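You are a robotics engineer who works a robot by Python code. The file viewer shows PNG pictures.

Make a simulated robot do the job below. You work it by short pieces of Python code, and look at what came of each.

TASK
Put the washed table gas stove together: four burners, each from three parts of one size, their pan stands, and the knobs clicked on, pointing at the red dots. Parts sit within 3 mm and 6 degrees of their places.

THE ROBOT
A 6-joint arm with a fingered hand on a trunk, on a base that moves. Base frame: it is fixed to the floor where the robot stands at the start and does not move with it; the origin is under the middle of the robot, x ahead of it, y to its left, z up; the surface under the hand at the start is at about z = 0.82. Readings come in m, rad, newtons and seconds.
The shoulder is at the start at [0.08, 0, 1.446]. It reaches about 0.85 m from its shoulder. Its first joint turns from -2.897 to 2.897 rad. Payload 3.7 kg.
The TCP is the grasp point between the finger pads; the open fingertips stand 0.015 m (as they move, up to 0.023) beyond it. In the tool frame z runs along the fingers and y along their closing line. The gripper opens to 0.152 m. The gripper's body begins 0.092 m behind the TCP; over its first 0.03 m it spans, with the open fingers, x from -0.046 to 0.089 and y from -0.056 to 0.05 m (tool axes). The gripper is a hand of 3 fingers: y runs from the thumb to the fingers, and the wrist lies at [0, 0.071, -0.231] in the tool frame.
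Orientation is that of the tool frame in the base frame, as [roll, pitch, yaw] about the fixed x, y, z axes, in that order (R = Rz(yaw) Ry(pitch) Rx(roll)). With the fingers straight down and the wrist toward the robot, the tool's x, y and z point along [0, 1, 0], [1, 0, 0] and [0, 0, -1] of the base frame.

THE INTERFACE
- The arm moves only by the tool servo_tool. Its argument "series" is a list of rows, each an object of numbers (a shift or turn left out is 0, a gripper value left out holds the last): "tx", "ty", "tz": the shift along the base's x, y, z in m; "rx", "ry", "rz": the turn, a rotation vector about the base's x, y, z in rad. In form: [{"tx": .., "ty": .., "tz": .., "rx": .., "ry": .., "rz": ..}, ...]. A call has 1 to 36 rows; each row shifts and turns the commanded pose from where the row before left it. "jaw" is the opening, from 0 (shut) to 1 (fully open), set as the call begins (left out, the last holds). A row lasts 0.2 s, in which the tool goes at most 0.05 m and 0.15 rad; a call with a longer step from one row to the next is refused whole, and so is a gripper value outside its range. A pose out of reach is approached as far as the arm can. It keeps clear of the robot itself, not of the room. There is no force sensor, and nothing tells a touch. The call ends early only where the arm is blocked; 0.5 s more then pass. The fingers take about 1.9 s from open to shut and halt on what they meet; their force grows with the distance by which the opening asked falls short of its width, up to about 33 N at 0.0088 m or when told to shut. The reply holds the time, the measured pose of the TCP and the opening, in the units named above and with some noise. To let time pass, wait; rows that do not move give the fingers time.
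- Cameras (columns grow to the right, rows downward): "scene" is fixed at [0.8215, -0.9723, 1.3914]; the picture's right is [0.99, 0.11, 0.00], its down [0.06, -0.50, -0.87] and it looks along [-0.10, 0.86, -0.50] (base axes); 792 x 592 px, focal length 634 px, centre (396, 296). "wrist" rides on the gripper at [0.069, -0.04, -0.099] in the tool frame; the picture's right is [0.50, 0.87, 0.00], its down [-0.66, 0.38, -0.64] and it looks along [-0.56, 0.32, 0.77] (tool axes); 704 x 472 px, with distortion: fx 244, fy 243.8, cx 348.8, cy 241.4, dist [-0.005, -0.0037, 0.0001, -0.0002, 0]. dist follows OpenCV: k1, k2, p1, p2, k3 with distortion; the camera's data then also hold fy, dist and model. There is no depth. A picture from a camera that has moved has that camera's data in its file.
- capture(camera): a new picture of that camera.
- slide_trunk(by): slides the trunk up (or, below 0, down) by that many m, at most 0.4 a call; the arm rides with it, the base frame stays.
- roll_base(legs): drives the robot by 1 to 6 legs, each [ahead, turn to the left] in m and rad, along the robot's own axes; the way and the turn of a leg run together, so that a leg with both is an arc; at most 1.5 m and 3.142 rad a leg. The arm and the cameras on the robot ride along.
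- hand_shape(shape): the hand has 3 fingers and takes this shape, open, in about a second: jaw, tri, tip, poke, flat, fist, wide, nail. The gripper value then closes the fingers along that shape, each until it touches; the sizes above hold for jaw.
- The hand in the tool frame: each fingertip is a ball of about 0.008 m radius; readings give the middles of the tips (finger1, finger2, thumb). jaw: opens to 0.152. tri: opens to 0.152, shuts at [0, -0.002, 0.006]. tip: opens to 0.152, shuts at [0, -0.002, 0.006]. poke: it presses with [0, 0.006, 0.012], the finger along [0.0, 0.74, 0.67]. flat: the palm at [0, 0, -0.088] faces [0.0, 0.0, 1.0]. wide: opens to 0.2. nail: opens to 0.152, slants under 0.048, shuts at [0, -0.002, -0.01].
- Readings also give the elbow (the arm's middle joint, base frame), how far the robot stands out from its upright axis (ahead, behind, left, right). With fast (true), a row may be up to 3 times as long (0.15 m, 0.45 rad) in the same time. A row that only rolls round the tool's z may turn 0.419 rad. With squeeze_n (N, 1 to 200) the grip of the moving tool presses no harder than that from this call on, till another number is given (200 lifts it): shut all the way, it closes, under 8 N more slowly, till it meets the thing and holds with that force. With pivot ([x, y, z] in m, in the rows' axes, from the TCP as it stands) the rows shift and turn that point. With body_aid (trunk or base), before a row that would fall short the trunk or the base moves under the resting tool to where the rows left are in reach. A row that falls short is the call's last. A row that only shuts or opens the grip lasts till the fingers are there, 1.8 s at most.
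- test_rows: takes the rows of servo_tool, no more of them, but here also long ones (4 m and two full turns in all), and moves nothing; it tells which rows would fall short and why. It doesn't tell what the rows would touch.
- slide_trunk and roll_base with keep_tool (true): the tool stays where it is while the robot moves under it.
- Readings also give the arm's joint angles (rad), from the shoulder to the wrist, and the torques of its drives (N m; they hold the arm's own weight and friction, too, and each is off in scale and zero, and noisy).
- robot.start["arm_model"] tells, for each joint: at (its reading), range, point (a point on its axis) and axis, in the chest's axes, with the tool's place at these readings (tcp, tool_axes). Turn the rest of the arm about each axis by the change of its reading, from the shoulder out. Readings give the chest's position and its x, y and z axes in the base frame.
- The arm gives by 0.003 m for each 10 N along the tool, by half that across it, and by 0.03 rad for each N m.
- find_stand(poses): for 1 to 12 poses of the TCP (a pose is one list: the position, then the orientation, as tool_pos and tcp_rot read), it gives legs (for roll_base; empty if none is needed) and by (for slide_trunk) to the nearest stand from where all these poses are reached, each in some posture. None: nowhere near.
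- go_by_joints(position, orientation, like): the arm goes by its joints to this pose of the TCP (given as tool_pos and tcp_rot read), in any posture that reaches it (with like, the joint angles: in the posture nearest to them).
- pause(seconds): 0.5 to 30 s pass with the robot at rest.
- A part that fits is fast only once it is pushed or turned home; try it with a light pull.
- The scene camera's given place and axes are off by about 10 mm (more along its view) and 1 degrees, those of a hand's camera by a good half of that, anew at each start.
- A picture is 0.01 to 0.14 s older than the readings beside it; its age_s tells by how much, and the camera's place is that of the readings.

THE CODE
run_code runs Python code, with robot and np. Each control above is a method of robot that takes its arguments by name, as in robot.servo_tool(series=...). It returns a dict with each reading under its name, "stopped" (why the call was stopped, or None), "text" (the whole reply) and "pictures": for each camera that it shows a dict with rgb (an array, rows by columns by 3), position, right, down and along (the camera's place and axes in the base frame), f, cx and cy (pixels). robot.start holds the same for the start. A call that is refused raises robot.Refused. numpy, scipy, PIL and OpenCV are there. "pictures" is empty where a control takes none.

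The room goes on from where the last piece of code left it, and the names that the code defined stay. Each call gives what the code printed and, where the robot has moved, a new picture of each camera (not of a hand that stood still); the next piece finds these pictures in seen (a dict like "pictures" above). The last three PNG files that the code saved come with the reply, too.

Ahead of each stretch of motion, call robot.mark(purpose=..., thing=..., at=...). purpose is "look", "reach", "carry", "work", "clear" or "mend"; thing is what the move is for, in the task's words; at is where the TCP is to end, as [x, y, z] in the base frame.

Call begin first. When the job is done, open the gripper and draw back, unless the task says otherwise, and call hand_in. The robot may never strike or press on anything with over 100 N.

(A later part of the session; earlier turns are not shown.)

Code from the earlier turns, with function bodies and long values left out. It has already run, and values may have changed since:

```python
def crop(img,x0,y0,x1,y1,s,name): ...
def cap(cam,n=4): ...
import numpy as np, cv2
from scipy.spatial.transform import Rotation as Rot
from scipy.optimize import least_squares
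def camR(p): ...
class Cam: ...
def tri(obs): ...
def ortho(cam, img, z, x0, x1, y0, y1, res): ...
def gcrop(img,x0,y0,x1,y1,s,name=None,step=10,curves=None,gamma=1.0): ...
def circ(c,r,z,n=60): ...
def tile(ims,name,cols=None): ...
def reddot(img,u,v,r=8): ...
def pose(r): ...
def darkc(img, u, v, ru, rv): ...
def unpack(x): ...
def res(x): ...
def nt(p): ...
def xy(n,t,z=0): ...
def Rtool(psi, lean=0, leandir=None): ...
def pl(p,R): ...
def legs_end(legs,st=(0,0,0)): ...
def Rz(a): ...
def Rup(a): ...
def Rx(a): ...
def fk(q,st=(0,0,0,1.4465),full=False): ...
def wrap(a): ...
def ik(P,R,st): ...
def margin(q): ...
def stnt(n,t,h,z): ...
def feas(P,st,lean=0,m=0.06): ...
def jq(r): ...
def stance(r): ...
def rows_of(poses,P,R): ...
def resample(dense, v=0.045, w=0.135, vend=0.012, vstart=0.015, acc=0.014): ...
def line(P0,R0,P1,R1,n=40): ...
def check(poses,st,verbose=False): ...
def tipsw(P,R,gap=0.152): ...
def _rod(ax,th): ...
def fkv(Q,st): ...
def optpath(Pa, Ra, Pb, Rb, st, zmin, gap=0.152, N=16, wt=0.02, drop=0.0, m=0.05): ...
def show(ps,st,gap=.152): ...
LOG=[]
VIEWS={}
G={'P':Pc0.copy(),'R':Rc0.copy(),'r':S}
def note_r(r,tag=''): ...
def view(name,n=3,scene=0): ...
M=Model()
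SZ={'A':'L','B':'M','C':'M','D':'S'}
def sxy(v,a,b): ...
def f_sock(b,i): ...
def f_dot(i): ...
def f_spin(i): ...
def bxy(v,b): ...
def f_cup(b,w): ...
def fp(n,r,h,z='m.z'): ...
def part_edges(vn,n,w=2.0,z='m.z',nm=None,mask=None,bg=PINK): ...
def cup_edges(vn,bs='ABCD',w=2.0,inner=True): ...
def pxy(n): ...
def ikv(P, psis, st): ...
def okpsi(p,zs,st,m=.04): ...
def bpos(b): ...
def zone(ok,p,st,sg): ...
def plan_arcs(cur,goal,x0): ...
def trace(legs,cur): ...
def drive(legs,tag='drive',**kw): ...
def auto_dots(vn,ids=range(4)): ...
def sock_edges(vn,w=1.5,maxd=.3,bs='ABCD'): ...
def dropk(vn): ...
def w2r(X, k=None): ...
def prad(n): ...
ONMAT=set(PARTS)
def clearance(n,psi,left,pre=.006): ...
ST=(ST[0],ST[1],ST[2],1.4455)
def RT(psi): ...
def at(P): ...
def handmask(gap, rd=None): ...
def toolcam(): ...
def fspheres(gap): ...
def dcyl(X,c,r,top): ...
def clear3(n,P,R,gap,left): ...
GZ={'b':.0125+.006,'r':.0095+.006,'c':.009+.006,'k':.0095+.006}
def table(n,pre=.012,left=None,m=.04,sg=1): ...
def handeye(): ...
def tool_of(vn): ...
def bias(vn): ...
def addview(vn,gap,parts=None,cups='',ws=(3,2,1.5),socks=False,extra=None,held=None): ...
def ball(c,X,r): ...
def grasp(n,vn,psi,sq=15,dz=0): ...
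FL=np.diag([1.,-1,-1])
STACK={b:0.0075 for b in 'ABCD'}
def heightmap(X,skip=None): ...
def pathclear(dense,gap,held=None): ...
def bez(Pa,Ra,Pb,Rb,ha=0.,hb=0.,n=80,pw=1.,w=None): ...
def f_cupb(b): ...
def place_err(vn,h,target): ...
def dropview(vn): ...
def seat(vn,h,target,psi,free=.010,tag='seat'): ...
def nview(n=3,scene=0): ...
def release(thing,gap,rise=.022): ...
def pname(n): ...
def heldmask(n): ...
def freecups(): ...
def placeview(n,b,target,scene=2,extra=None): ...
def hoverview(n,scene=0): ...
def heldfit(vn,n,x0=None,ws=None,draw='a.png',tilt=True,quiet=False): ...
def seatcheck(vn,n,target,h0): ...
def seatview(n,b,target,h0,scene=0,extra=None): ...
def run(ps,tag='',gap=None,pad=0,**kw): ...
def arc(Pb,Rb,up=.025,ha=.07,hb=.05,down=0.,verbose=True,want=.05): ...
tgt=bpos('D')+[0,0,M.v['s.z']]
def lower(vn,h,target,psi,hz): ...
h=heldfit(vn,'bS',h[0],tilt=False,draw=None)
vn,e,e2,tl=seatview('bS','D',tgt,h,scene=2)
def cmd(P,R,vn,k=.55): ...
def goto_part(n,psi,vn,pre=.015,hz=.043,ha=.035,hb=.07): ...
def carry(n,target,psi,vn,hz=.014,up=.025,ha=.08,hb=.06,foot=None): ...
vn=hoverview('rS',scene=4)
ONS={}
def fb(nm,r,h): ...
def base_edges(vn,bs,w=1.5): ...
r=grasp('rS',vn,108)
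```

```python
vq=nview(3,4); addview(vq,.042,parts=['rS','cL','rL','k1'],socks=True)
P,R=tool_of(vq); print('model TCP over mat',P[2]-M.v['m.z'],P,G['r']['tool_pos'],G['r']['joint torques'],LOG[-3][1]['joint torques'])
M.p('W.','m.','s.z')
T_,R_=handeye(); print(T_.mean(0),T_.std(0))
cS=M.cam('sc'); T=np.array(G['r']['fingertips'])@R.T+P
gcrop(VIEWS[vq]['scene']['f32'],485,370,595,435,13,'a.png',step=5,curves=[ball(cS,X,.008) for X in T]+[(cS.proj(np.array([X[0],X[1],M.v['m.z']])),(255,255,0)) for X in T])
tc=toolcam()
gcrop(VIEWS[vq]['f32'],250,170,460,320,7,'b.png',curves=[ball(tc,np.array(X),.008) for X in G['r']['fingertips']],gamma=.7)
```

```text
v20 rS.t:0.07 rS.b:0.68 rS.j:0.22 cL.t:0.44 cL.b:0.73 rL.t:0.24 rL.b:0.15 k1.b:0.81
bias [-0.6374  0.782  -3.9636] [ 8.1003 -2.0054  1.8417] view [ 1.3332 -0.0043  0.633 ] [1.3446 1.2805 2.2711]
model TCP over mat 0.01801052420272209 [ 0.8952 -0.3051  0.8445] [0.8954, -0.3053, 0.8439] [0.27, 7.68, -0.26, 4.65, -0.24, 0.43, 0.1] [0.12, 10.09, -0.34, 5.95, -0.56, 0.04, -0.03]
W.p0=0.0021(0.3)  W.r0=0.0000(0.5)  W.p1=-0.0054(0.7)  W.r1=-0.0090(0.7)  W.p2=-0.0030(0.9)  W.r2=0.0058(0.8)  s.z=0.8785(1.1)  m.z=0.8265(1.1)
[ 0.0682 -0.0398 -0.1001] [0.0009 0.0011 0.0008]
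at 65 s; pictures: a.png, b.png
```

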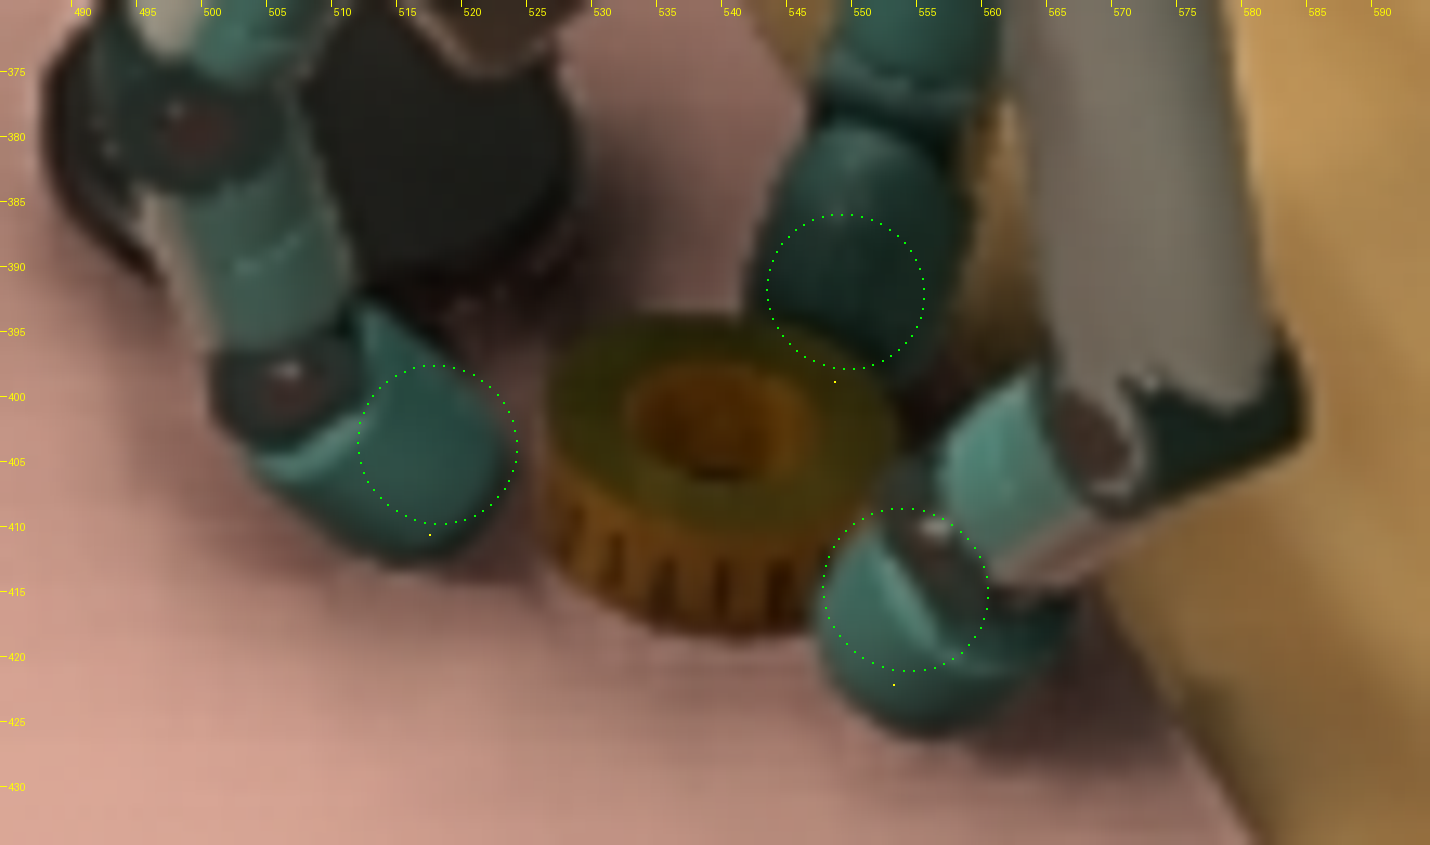

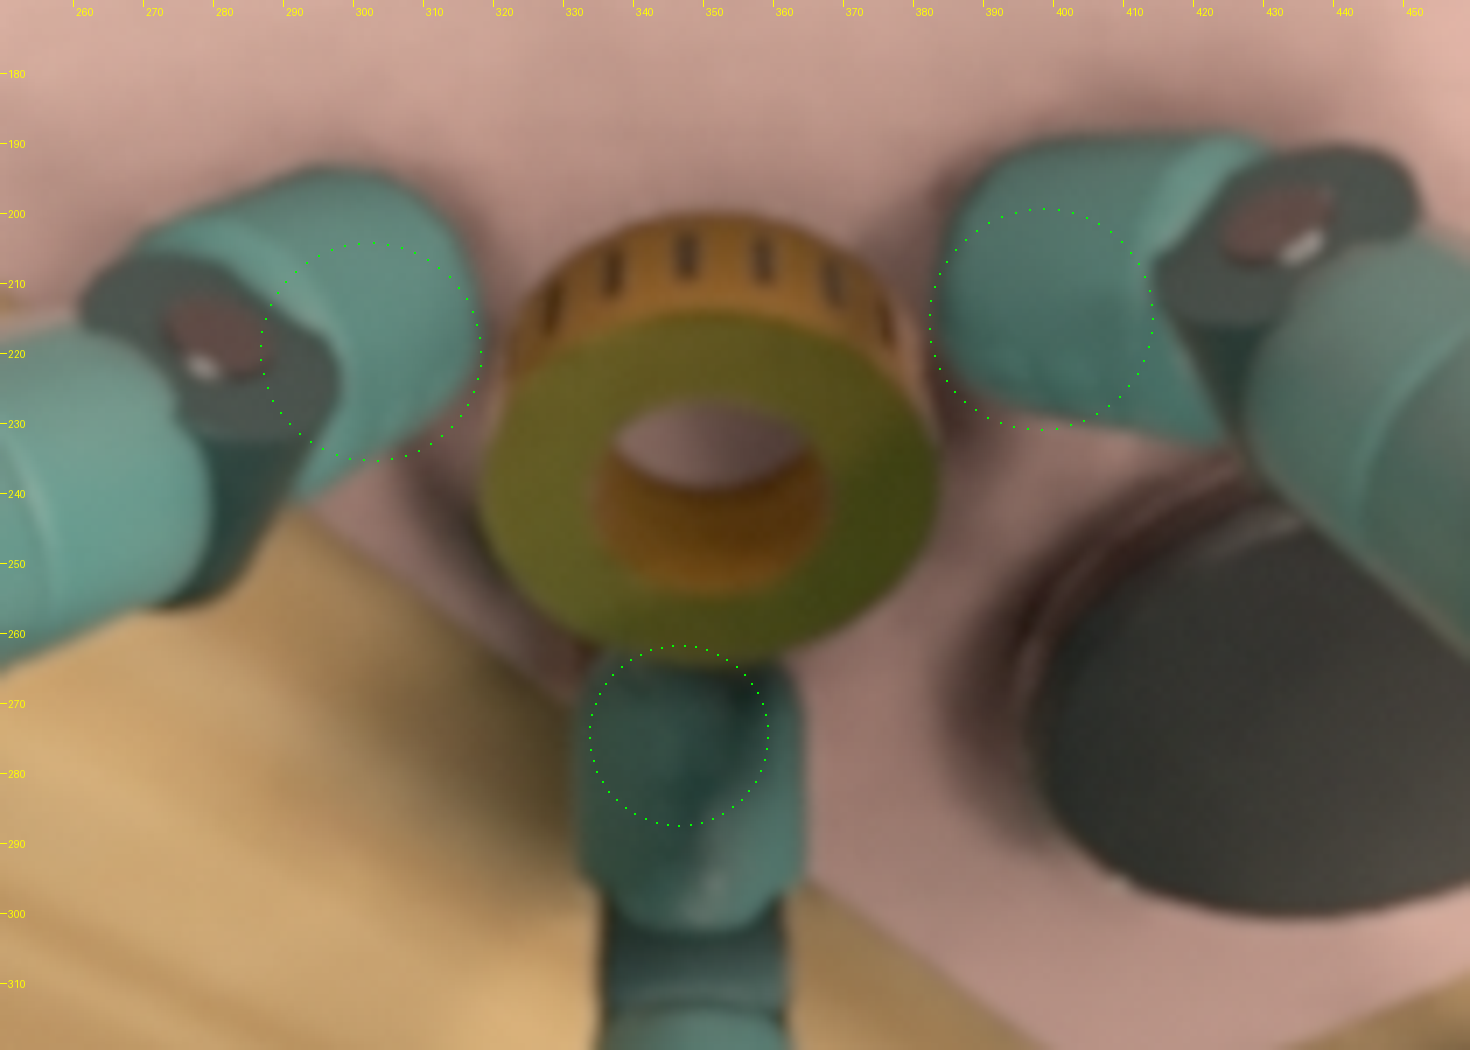

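```python
dropview(vq); M.cams.pop(vq); M.solve(3)
TIPDZ=.004
_fs=fspheres
def fspheres(gap):
    F=_fs(gap); F[:,2]+=TIPDZ-.0015; return F
GZ.update(r=.0195,c=.019,k=.0197)
robot.mark(purpose='mend',thing='small burner ring',at=at(G['P']+[0,0,.0038]))
r=run([(G['P']+[0,0,.0038],G['R'].copy())],'ease',gap=0,pad=3,squeeze_n=15); print(r['fingertips'],r['joint torques'])
vq=nview(2); h=heldfit(vq,'rS')
```

```text
ease t 66.2 stopped None nt [ 0.7636 -0.5556] z 0.8429 err mm [-1.  -0.9 -1.4] rot mrad [-10.2  -0.4  -3.3] gap 0.0286 chest z 1.4452
[[0.0221, 0.0134, 0.0059], [-0.0197, 0.0114, 0.0065], [0.0003, -0.0199, 0.0058]] [-0.18, 10.61, -0.53, 6.0, -0.53, 0.22, -0.09]
held rS foot [ 1.48  2.87 18.32] tilt [-0.6 -2.7] sd [0.23 0.22 0.33 0.75 0.68] tip centre [1.6 3. ] cost 20.9
at 66 s; pictures: scene, wrist, a.png
```

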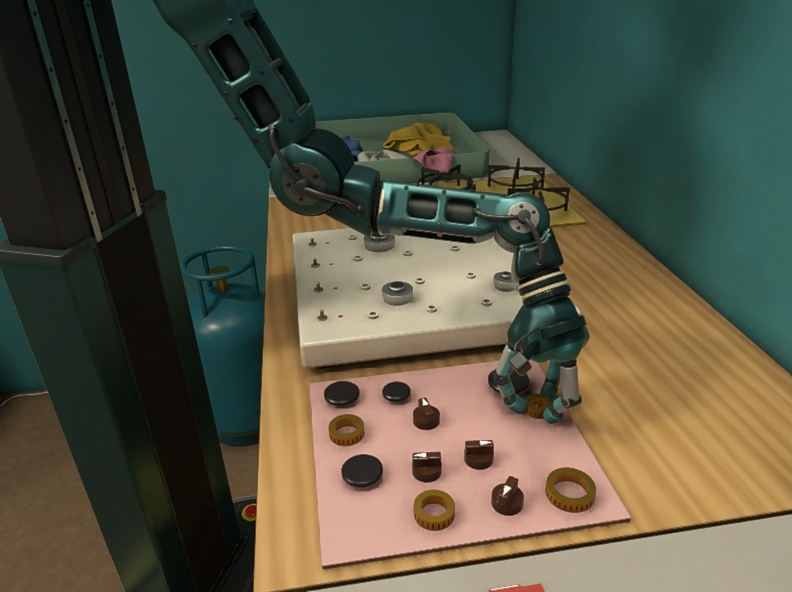

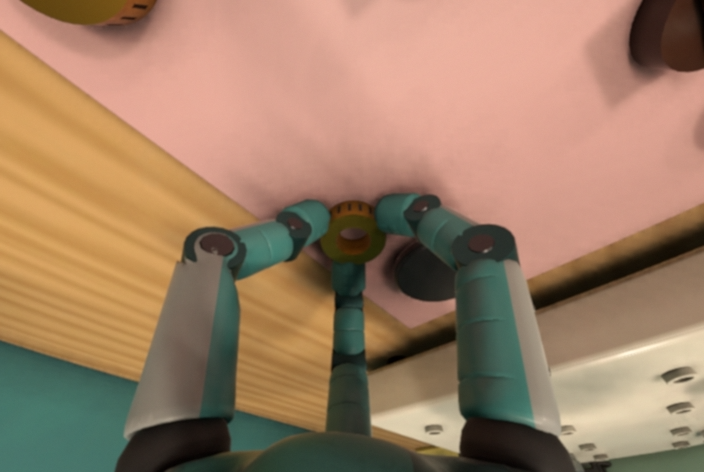

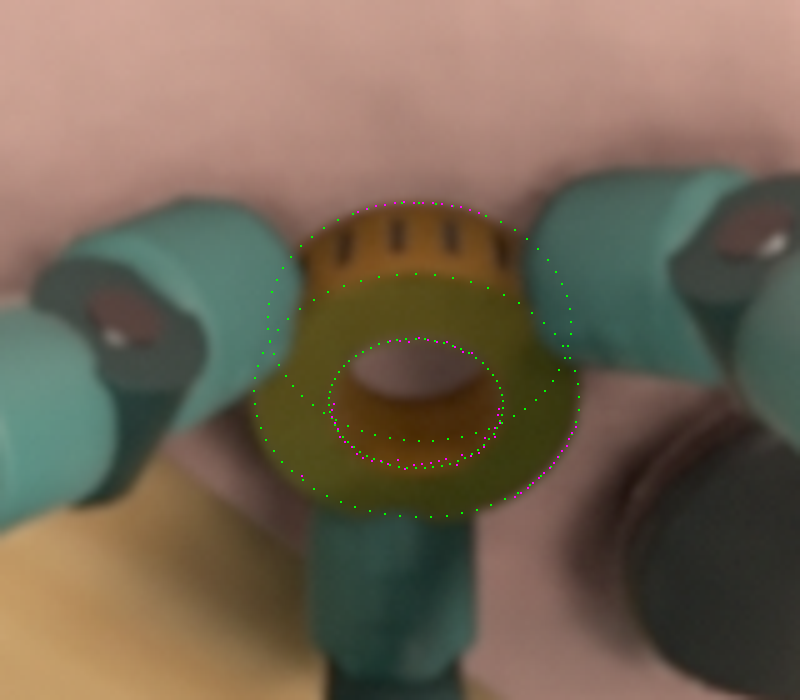

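```python
def rtarget(b): return bpos(b)+.6*(pxy(ONS[b])-bpos(b))+[0,0,M.v['s.z']+M.v['b.top']+.0003]
def placeview(n,b,target,scene=0,extra=None,x0=None):
    vn=nview(3,scene); addview(vn,2*prad(n)-.004,parts=[],cups=freecups().replace(b,''),socks=True,held=heldmask(n),ws=(4,3,2,1.5),extra=extra)
    h=heldfit(vn,n,x0,draw=None); h2=heldfit(vn,n,x0,tilt=False,draw='b.png')
    print('err mm',place_err(vn,h2,target)*1e3)
    gcrop(VIEWS[vn]['f32'],0,0,704,380,1.8,'a.png',step=0,curves=M.curves(vn))
    return vn,h2
tgt=rtarget('D')
carry('rS',tgt,120,vn,up=.025,ha=.08,hb=.05,foot=.0183)
vn,h=placeview('rS','D',tgt,scene=2)
gcrop(VIEWS[vn]['scene']['f32'],470,240,545,300,12,'c.png')
```

```text
margin 0.389 D 0.549 pw 1.0 bulge 0
clear [-1. 11. 22. 33. 44. 55. 51. 60. 68. 74. 80. 60. 45. 48. 49. 50. 37. 30. 28. 24. 19. 13.  6.]
carry t 68.6 stopped None nt [ 0.7965 -0.3061] z 0.9269 err mm [-1.8  3.  -0.4] rot mrad [-4.4 -8.2 -4.4] gap 0.0287 chest z 1.4452
[[0.0225, 0.012, 0.0058], [-0.0197, 0.0114, 0.0065], [0.0003, -0.0199, 0.0058]]
v22 C1:0.13 D2:0.25 D3:0.12
bias [ 1.7951 -2.1833 -1.0709] [6.0125 6.0305 4.4104] view [-0.4357  0.3466 -0.0817] [ 0.4694  0.6564 -0.3171]
held rS foot [ 3.97  0.53 14.85] tilt [ 5.  -0.3] sd [0.32 0.21 0.38 0.65 0.62] tip centre [1.5 2.9] cost 34.8
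held rS foot [ 3.35  1.33 15.57] tilt [ 0. -0.] sd [0.24 0.17 0.33 0.01 0.01] tip centre [1.5 2.9] cost 45.3
err mm [-0.8376 -0.7233 16.5458]
at 69 s; pictures: scene, wrist, b.png, a.png, c.png
```

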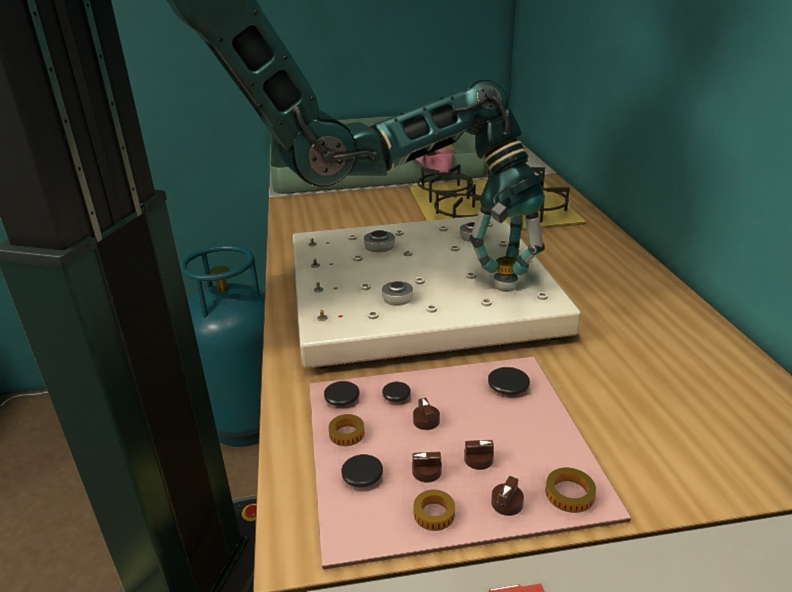

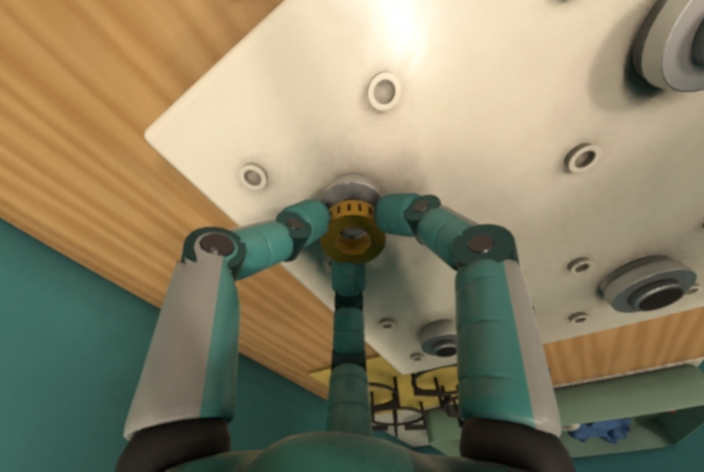

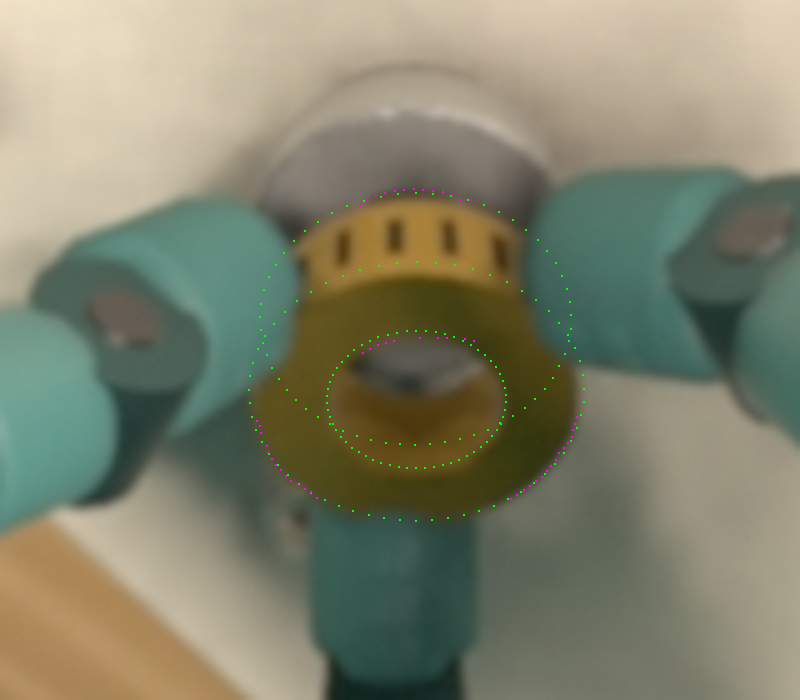

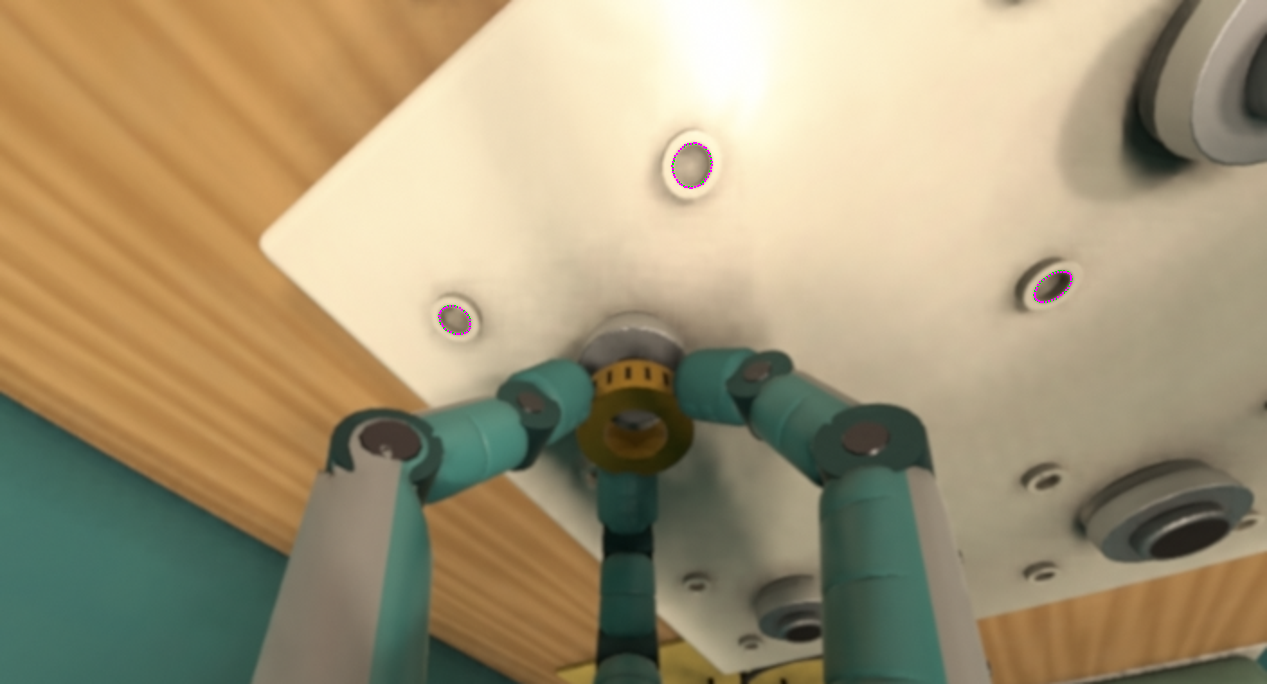

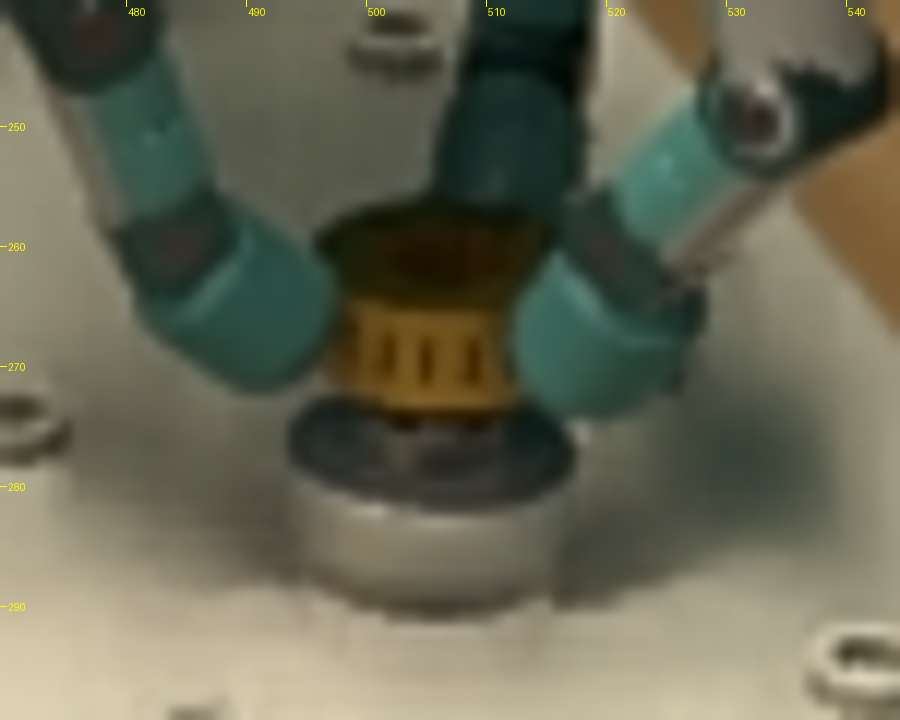

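```python
import inspect
def heldfit(vn,n,x0=None,ws=None,draw='a.png',tilt=True,quiet=False,sz=.0007):
    p=VIEWS[vn]; t=toolcam(); k,s=n[0],n[1]; v=M.v
    if k=='b': feats=[('b.d'+s,v['b.boss'],'all',(1,1,1),None),('b.r'+s,v['b.top'],'far',None,None),('b.r'+s,v['b.bot'],'near',None,.6)]
    if k=='r': feats=[('r.o'+s,v['r.h'],'far',(-.4,-.1,1),None),('r.o'+s,0,'near',(-.6,-.3,1),.6),('r.o'+s,v['r.h'],'near',(1,.3,0),.6),('r.i'+s,v['r.h'],'near',(.3,.3,-1),.6),('r.i'+s,v['r.h'],'far',(-1,.6,0),None)]
    if k=='c': feats=[('c.r'+s,v['c.hi'],'far',(1,1,1),None),('c.r'+s,v['c.lo'],'near',(1,1,1),.7)]
    if k=='k': feats=[('k.r',0,'near',(1,1,1),.7)]
    T=np.array(p['read']['fingertips']); A=np.c_[2*T[:,:2],np.ones(3)]; cen=np.linalg.solve(A,(T[:,:2]**2).sum(1))[:2]
    x=np.r_[FL@(np.r_[cen,GZ[k]] if x0 is None else x0),0,0.]; x00=x.copy()
    ws=ws or ((3,2.5,2,1.5) if x0 is None else (2,1.5,1.5,1.25))
    def camx(x):
        Q=Rot.from_rotvec([x[3],x[4],0]).as_matrix(); return Q.T@(FL@t.pos-x[:3]),Q.T@FL@t.R
    rr=prad(n); tipsl=[FL@np.array(X) for X in p['read']['fingertips']]
    def mask(X,uv):
        ok=np.ones(len(X),bool)
        if np.hypot(X[0,0],X[0,1])>rr-.001:
            for i,T in enumerate(tipsl): ok&=np.abs(wrap(np.arctan2(X[:,1]+x[1]*0,X[:,0])-np.arctan2(T[1]-x[1],T[0]-x[0])))>(.0095 if i!=1 else .0)/rr
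        return ok
    for w in ws:
        m=Model(); o_,R_=camx(x); cc=Cam(p,o_,R_); m.cam=lambda name:cc; m.cams['h']=({'f32':p['f32']},'x'); obs=[]
        for i,(rn,h,arc_,col,lim) in enumerate(feats):
            ob=m.edge('h',str(i),(lambda rn,h:(lambda vv:(0,0,v[rn],h)))(rn,h),arc_,w=w,col=col,mask=mask,lim=lim,thr=1.5)
            if ob: obs.append((ob,v[rn],h))
        def rs(x):
            o_,R_=camx(x); out=[(x[:3]-x00[:3])/[.0015,.0015,sz],x[3:]/(.02 if tilt else 1e-4)]
            for ob,r_,h in obs:
                d=ob['rays']@R_.T; X=o_+d*((h-o_[2])/d[:,2])[:,None]; out.append((np.hypot(X[:,0],X[:,1])-r_)*ob['w']/.3*np.sqrt(ob['k']))
            return np.concatenate(out)
        o=least_squares(rs,x,loss='soft_l1',x_scale=[.001]*3+[.02]*2); x=o.x
    sd=np.sqrt(np.diag(np.linalg.inv(o.jac.T@o.jac)))
    o_,R_=camx(x); cc=Cam(p,o_,R_)
    if draw: gcrop(p['f32'],270,160,430,300,5,draw,step=0,curves=[cc.proj(circ([0,0],v[rn],h)) for rn,h,*_ in feats]+[(ob['uv'],(255,0,255)) for ob,_,_ in obs],gamma=.75)
    if not quiet: print('held',n,'foot',((FL@x[:3])*1e3).round(2),'tilt',np.degrees(x[3:]).round(1),'sd',(sd*[1e3,1e3,1e3,57,57]).round(2),'tip centre',(cen*1e3).round(1),'cost %.1f'%o.cost)
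    return FL@x[:3],FL@Rot.from_rotvec([x[3],x[4],0]).apply([0,0,1.])
h0=heldfit('v21','rS',np.array([.0015,.0029,.018]),tilt=False,draw='a.png')
heldfit(vn,'rS',h0[0],draw=None); h=heldfit(vn,'rS',h0[0],tilt=False,draw='b.png'); print(place_err(vn,h,tgt)*1e3)
```

```text
held rS foot [ 1.    2.77 17.84] tilt [0. 0.] sd [0.16 0.12 0.25 0.01 0.01] tip centre [1.6 3. ] cost 27.9
held rS foot [ 2.24  1.7  16.3 ] tilt [ 1.4 -1.1] sd [0.24 0.16 0.29 0.52 0.42] tip centre [1.5 2.9] cost 29.5
held rS foot [ 1.43  2.26 17.07] tilt [ 0. -0.] sd [0.2  0.13 0.28 0.01 0.01] tip centre [1.5 2.9] cost 38.9
[-0.1995  1.3211 15.0493]
at 69 s; pictures: a.png, b.png
```

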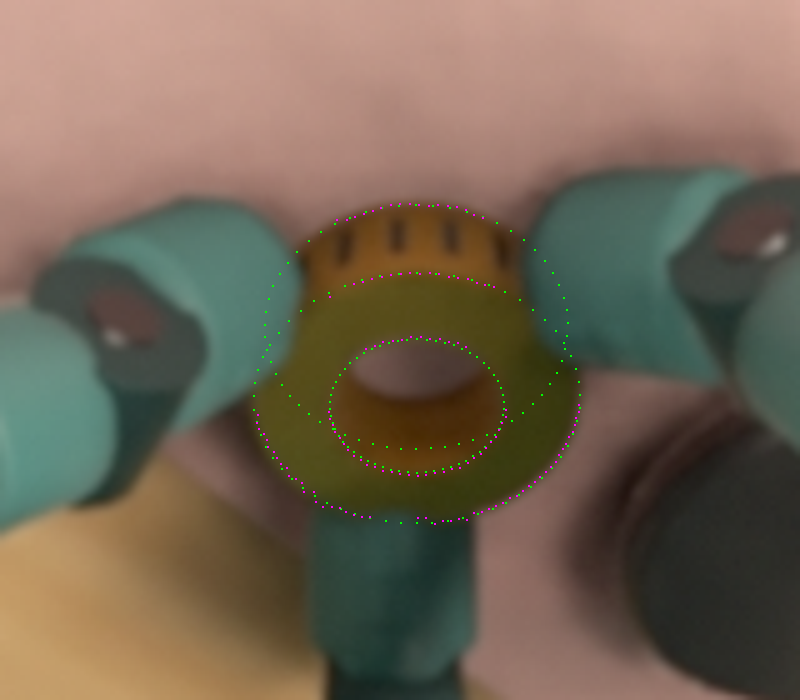

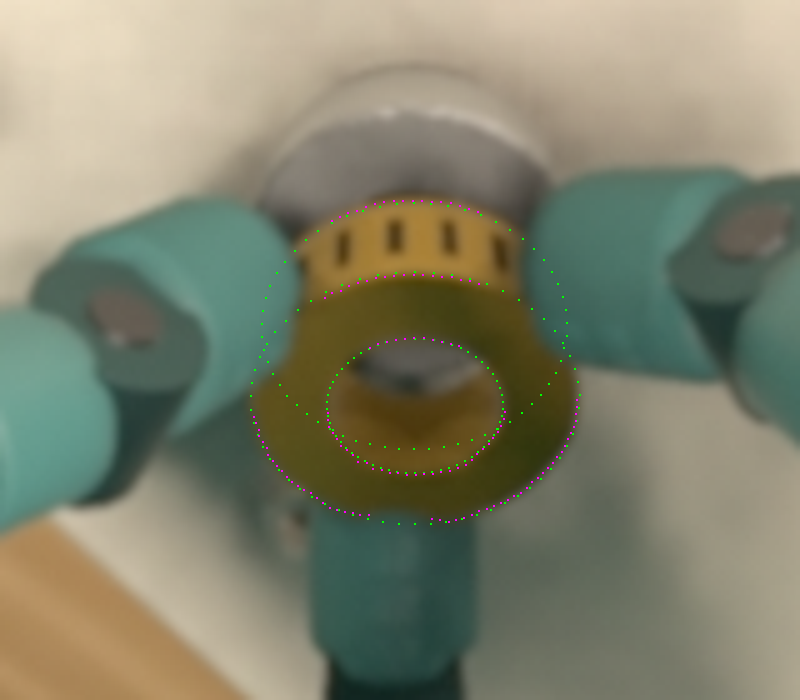

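```python
h=heldfit(vn,'rS',h0[0],tilt=False,draw=None,sz=.00015); print(place_err(vn,h,tgt)*1e3)
def seatcheck(vn,n,target,h0):
    h=heldfit(vn,n,h0[0],draw=None,sz=.0003); P,R=tool_of(vn); e=place_err(vn,h,target); tl=np.degrees(np.arccos(np.clip((R@h[1])[2],-1,1)))
    h2=heldfit(vn,n,h0[0],tilt=False,draw='b.png',sz=.0003); e2=place_err(vn,h2,target)
    print('SEATED err mm',e*1e3,'tilt',tl.round(1),'| level fit',e2*1e3); return e,e2,tl
r=seat(vn,h,tgt-[0,0,.0003],120,free=.009); print(r['fingertips'])
vn,e,e2,tl=seatview('rS','D',tgt,h,scene=2)
gcrop(VIEWS[vn]['scene']['f32'],470,240,545,300,12,'c.png')
```

```text
held rS foot [ 1.13  2.47 17.54] tilt [ 0. -0.] sd [0.19 0.12 0.26 0.01 0.01] tip centre [1.5 2.9] cost 43.5
[-0.1465  1.6818 14.5819]
3 (np.float64(0.459), np.float64(0.518)) move [ -0.1279  -1.0313 -14.9588]
seat t 69.5 stopped None nt [ 0.7971 -0.3085] z 0.9133 err mm [-0.4  1.8  0.9] rot mrad [-5.3 -5.9  1.8] gap 0.0287 chest z 1.4452
[[0.0225, 0.012, 0.0058], [-0.0197, 0.0114, 0.0065], [0.0003, -0.0199, 0.0058]]
v23 C1:0.24 D2:0.24 D3:0.02
bias [ 0.8165 -1.6057 -2.0344] [ 6.1707  2.9157 -0.539 ] view [-0.5295 -0.274  -0.895 ] [-0.7173  0.3546 -0.5165]
held rS foot [ 1.48  2.29 17.31] tilt [ 0.9 -0.6] sd [0.2  0.15 0.24 0.49 0.41] tip centre [1.5 2.9] cost 21.4
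held rS foot [ 1.14  2.54 17.57] tilt [ 0. -0.] sd [0.14 0.1  0.2  0.01 0.01] tip centre [1.5 2.9] cost 25.1
SEATED err mm [ 0.4786 -0.334   0.8291] tilt 1.1 | level fit [0.5206 0.0824 0.5664]
at 70 s; pictures: scene, wrist, b.png, c.png
```

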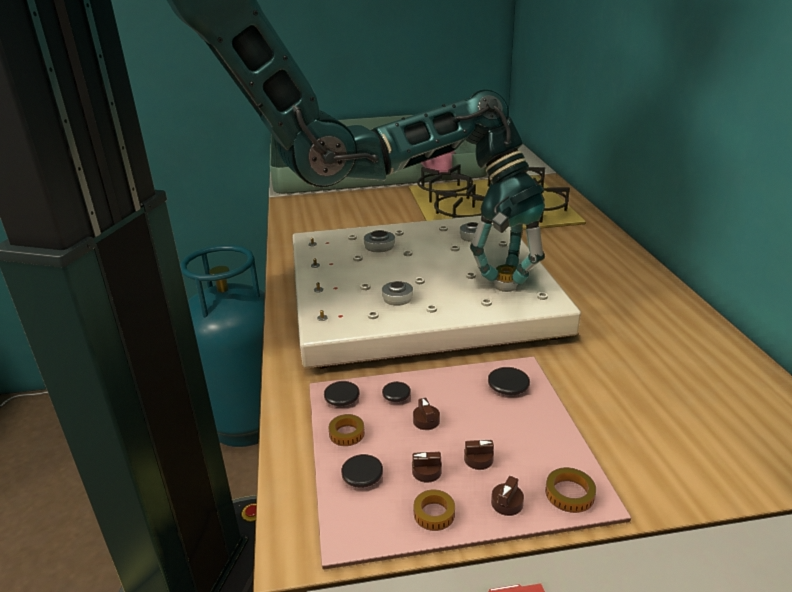

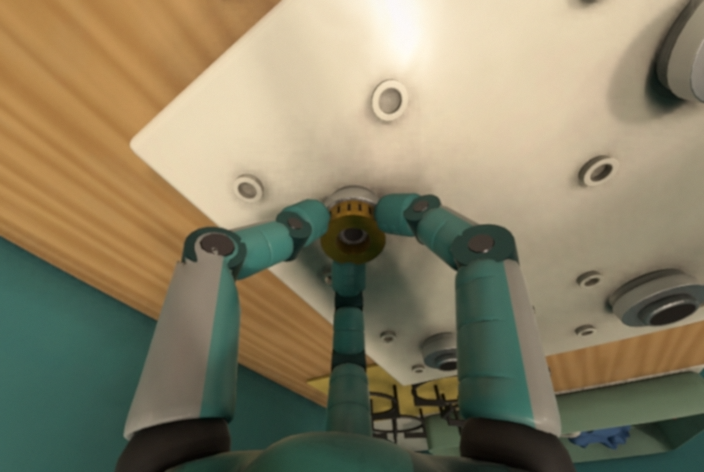

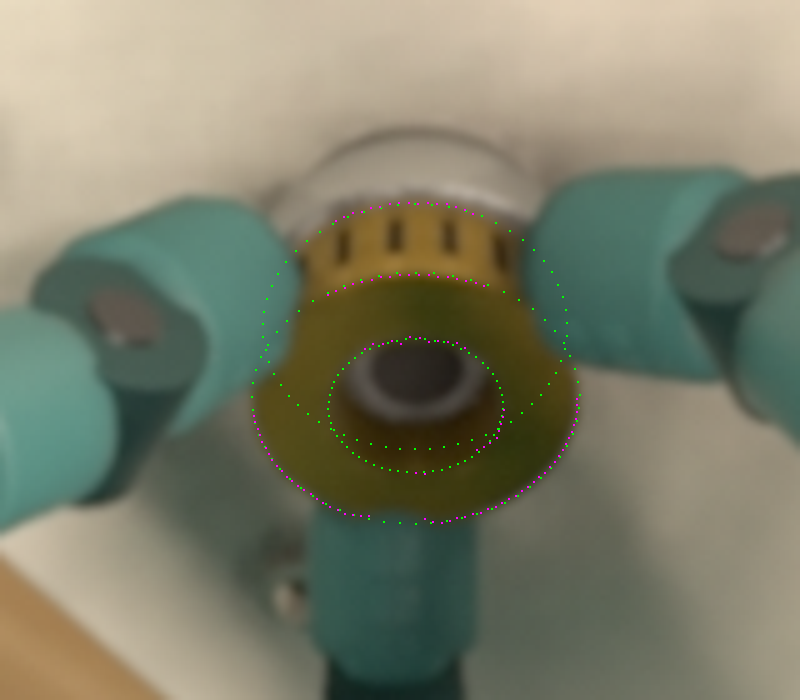

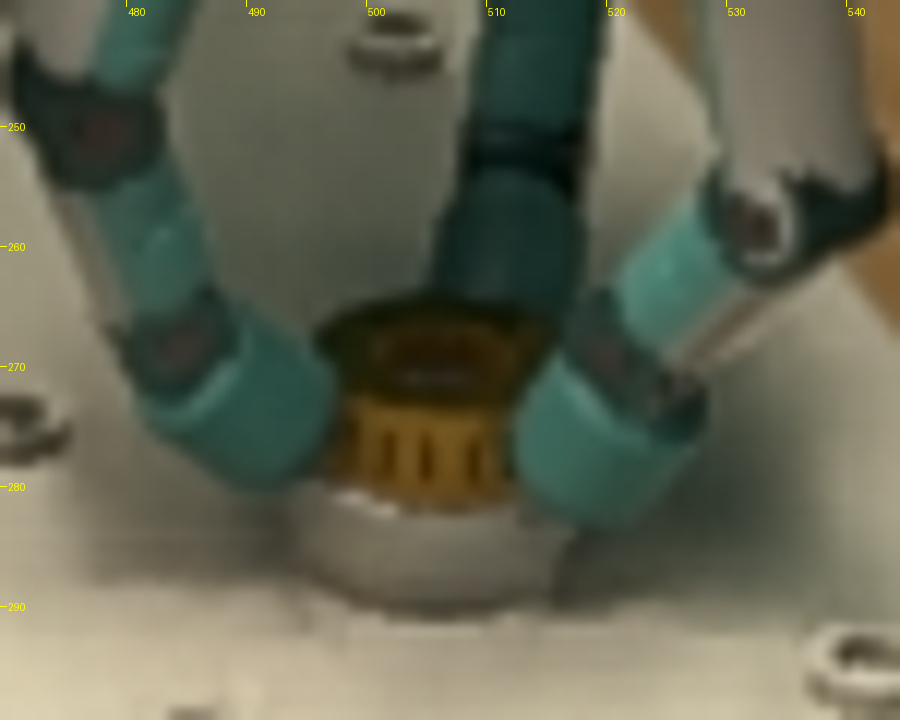

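```python
table('rL',m=.02)
print(ik(pxy('rL')+[0,0,.845],RT(89),ST))
release('small burner ring',2*prad('rS')+.015,rise=.026); STACK['D']=.031
goto_part('rL',89,vn,ha=.03,hb=.08,pre=.014)
vn=hoverview('rL')
```

```text
rL 85:13 90:9 95:4k4 100:1k4 105:-1k4 110:-1k4 115:0k4 120:1k4 125:1k4 130:2k4
([array([ 0.1671,  0.6596,  0.5646, -0.731 , -0.9412, -1.7871]), array([0.1671, 0.6596, 0.5646, 2.4106, 0.9412, 1.3545])], np.float64(0.5991462697553357))
release t 72.2 stopped None nt [ 0.7962 -0.3091] z 0.9384 err mm [-1.1  1.   0. ] rot mrad [-3.9 -7.3  1.8] gap 0.0494 chest z 1.4452
[[0.0294, 0.0172, 0.0053], [-0.028, 0.0171, 0.0063], [-0.0003, -0.0325, 0.0064]]
margin 0.38 D 0.584 pw 1.0 bulge 0
clear [17. 21. 19. 21. 23. 30. 50. 50. 52. 90. 87. 88. 90. 85. 75. 58. 50. 40. 36. 32.]
hover t 75.1 stopped None nt [ 0.7465 -0.698 ] z 0.8690 err mm [-0.5  1.5  0.9] rot mrad [-4.2  1.9  4.6] gap 0.0671 chest z 1.4452
[[0.0371, 0.0211, 0.0056], [-0.0378, 0.0205, 0.0063], [-0.0001, -0.0421, 0.0068]]
v24 rL.t:0.13 rL.b:0.12 rL.i:0.31 rL.j:0.37 k2.b:0.12 k1.b:0.12 cL.t:0.15 k4.b:0.13 k3.b:0.13
bias [ 0.4414 -2.2652 -1.7758] [ 4.0039 -6.1914 -3.2869] view [ 0.2169 -0.5077  0.041 ] [-0.2315  2.1338  1.2291]
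offset [-0.4995 -1.2633]
at 75 s; pictures: scene, wrist, a.png
```

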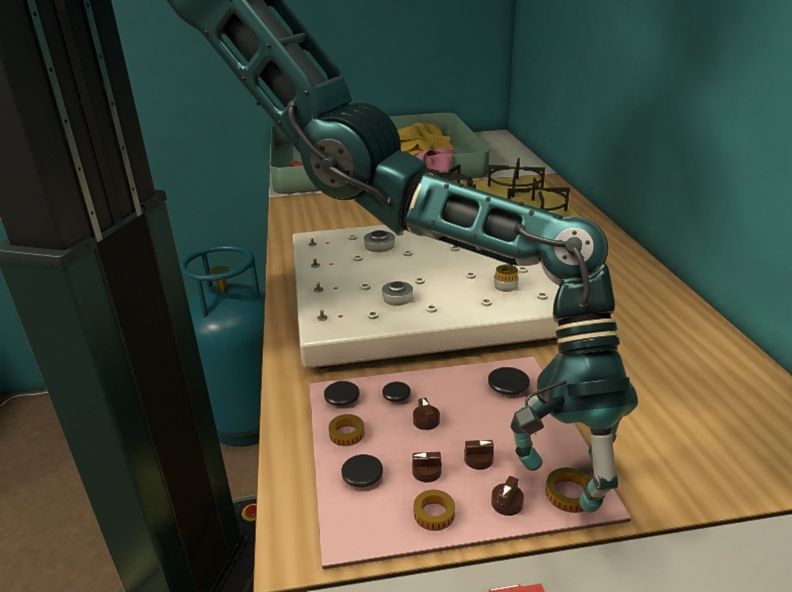

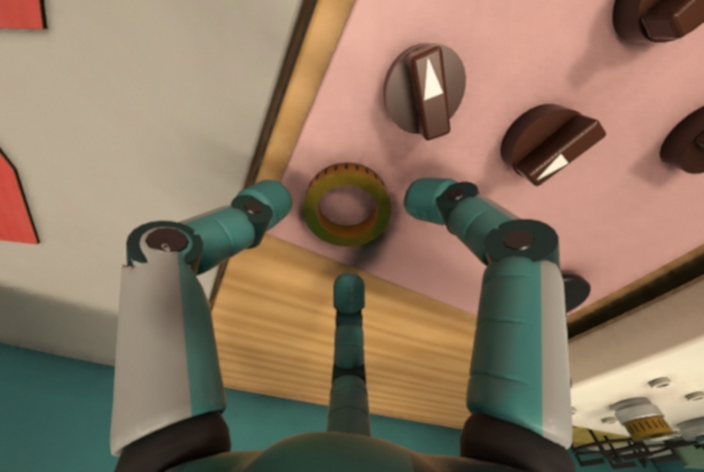

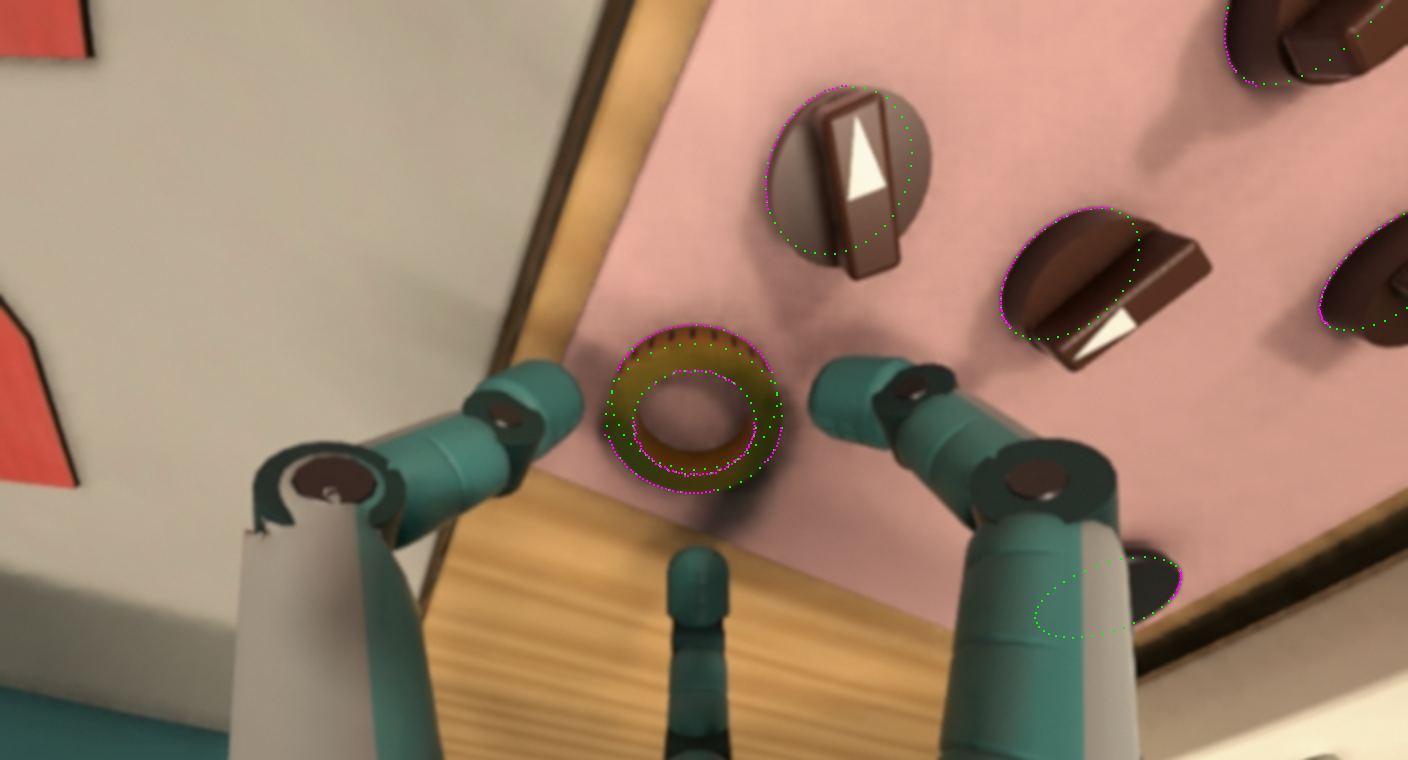

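```python
GZ.update(r=.0188)
def graspview(n):
    vq=nview(2); addview(vq,2*prad(n)-.004,parts=[m for m in ONMAT if m!=n],socks=True,held=heldmask(n),ws=(3,2,1.5))
    P,R=tool_of(vq); T=np.array(G['r']['fingertips']); cen=np.linalg.solve(np.c_[2*T[:,:2],np.ones(3)],(T[:,:2]**2).sum(1))[:2]
    x0=np.r_[cen,P[2]-M.v['m.z']]; print('foot by height',x0*1e3)
    return vq,heldfit(vq,n,x0,ws=(3,2.5,2,1.5),tilt=False,sz=.0002,draw='c.png')
def placeview(n,b,target,h0,scene=0,extra=None):
    vn=nview(3,scene); addview(vn,2*prad(n)-.004,parts=[],cups=freecups().replace(b,''),socks=True,held=heldmask(n),ws=(4,3,2,1.5),extra=extra)
    heldfit(vn,n,h0[0],draw=None,sz=.0003); h2=heldfit(vn,n,h0[0],tilt=False,draw='b.png',sz=.00015)
    e=place_err(vn,h2,target); print('err mm',e*1e3)
    gcrop(VIEWS[vn]['f32'],0,0,704,380,1.6,'a.png',step=0,curves=M.curves(vn))
    return vn,h2
r=grasp('rL',vn,89)
assert .045<r['finger_gap']<.055
vq,h0=graspview('rL')
tgt=rtarget('A')
carry('rL',tgt,162,vq,ha=.11,hb=.07,foot=h0[0][2])
vn,h=placeview('rL','A',tgt,h0)
```

```text
3 (np.float64(0.502), np.float64(0.6))
down t 76.1 stopped None nt [ 0.7455 -0.6993] z 0.8450 err mm [-0.8  0.6  1.3] rot mrad [-6.4  1.6  0.5] gap 0.0671 chest z 1.4452
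shut t 77.4 stopped None nt [ 0.7463 -0.6978] z 0.8439 err mm [-0.5  2.3  0.2] rot mrad [-6.4  1.6  0.5] gap 0.0489 chest z 1.4452
[[0.0275, 0.0159, 0.0057], [-0.0279, 0.0155, 0.0059], [-0.0001, -0.0307, 0.0056]]
v25 cL.t:0.36 cL.b:0.83 k4.b:0.54 k3.b:0.48
bias [-0.0153 -3.7638 -0.8186] [ 7.7451 -3.6631 -2.7115] view [-0.2475 -0.5831 -0.3235] [-1.7137  0.4312  3.4008]
foot by height [-0.0922  0.7688 17.9791]
held rL foot [ 0.18  0.76 18.27] tilt [ 0. -0.] sd [0.1  0.07 0.15 0.01 0.01] tip centre [-0.1  0.8] cost 17.9
margin 0.266 D 0.6 pw 1.0 bulge 0
clear [-1. 10. 21. 36. 51. 64. 71. 87. 97. 92. 98. 66. 63. 65. 48. 47. 64. 61. 38. 32. 25. 16.  6.]
carry t 81.4 stopped None nt [ 0.6141 -0.1087] z 0.9278 err mm [-1.6  0.5  0.6] rot mrad [  1.9 -10.7  -0.8] gap 0.0485 chest z 1.4452
[[0.0275, 0.0159, 0.0057], [-0.0279, 0.0155, 0.0059], [-0.0001, -0.0307, 0.0056]]
v26 d1:0.05 A0:0.13 A2:0.12 A3:0.14 B2:0.13
bias [-0.1561 -0.517  -1.9064] [1.8541 8.6562 0.9588] view [ 0.4904 -1.0079 -0.1315] [-0.3255  0.9055 -1.5188]
held rL foot [ 0.45  0.36 18.12] tilt [ 0.6 -0.7] sd [0.16 0.1  0.19 0.31 0.27] tip centre [-0.1  0.8] cost 27.3
held rL foot [ 0.06  0.6  18.41] tilt [ 0. -0.] sd [0.1  0.07 0.14 0.01 0.01] tip centre [-0.1  0.8] cost 30.7
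err mm [ 1.4334 -1.065  14.389 ]
at 81 s; pictures: scene, wrist, c.png, b.png, a.png
```

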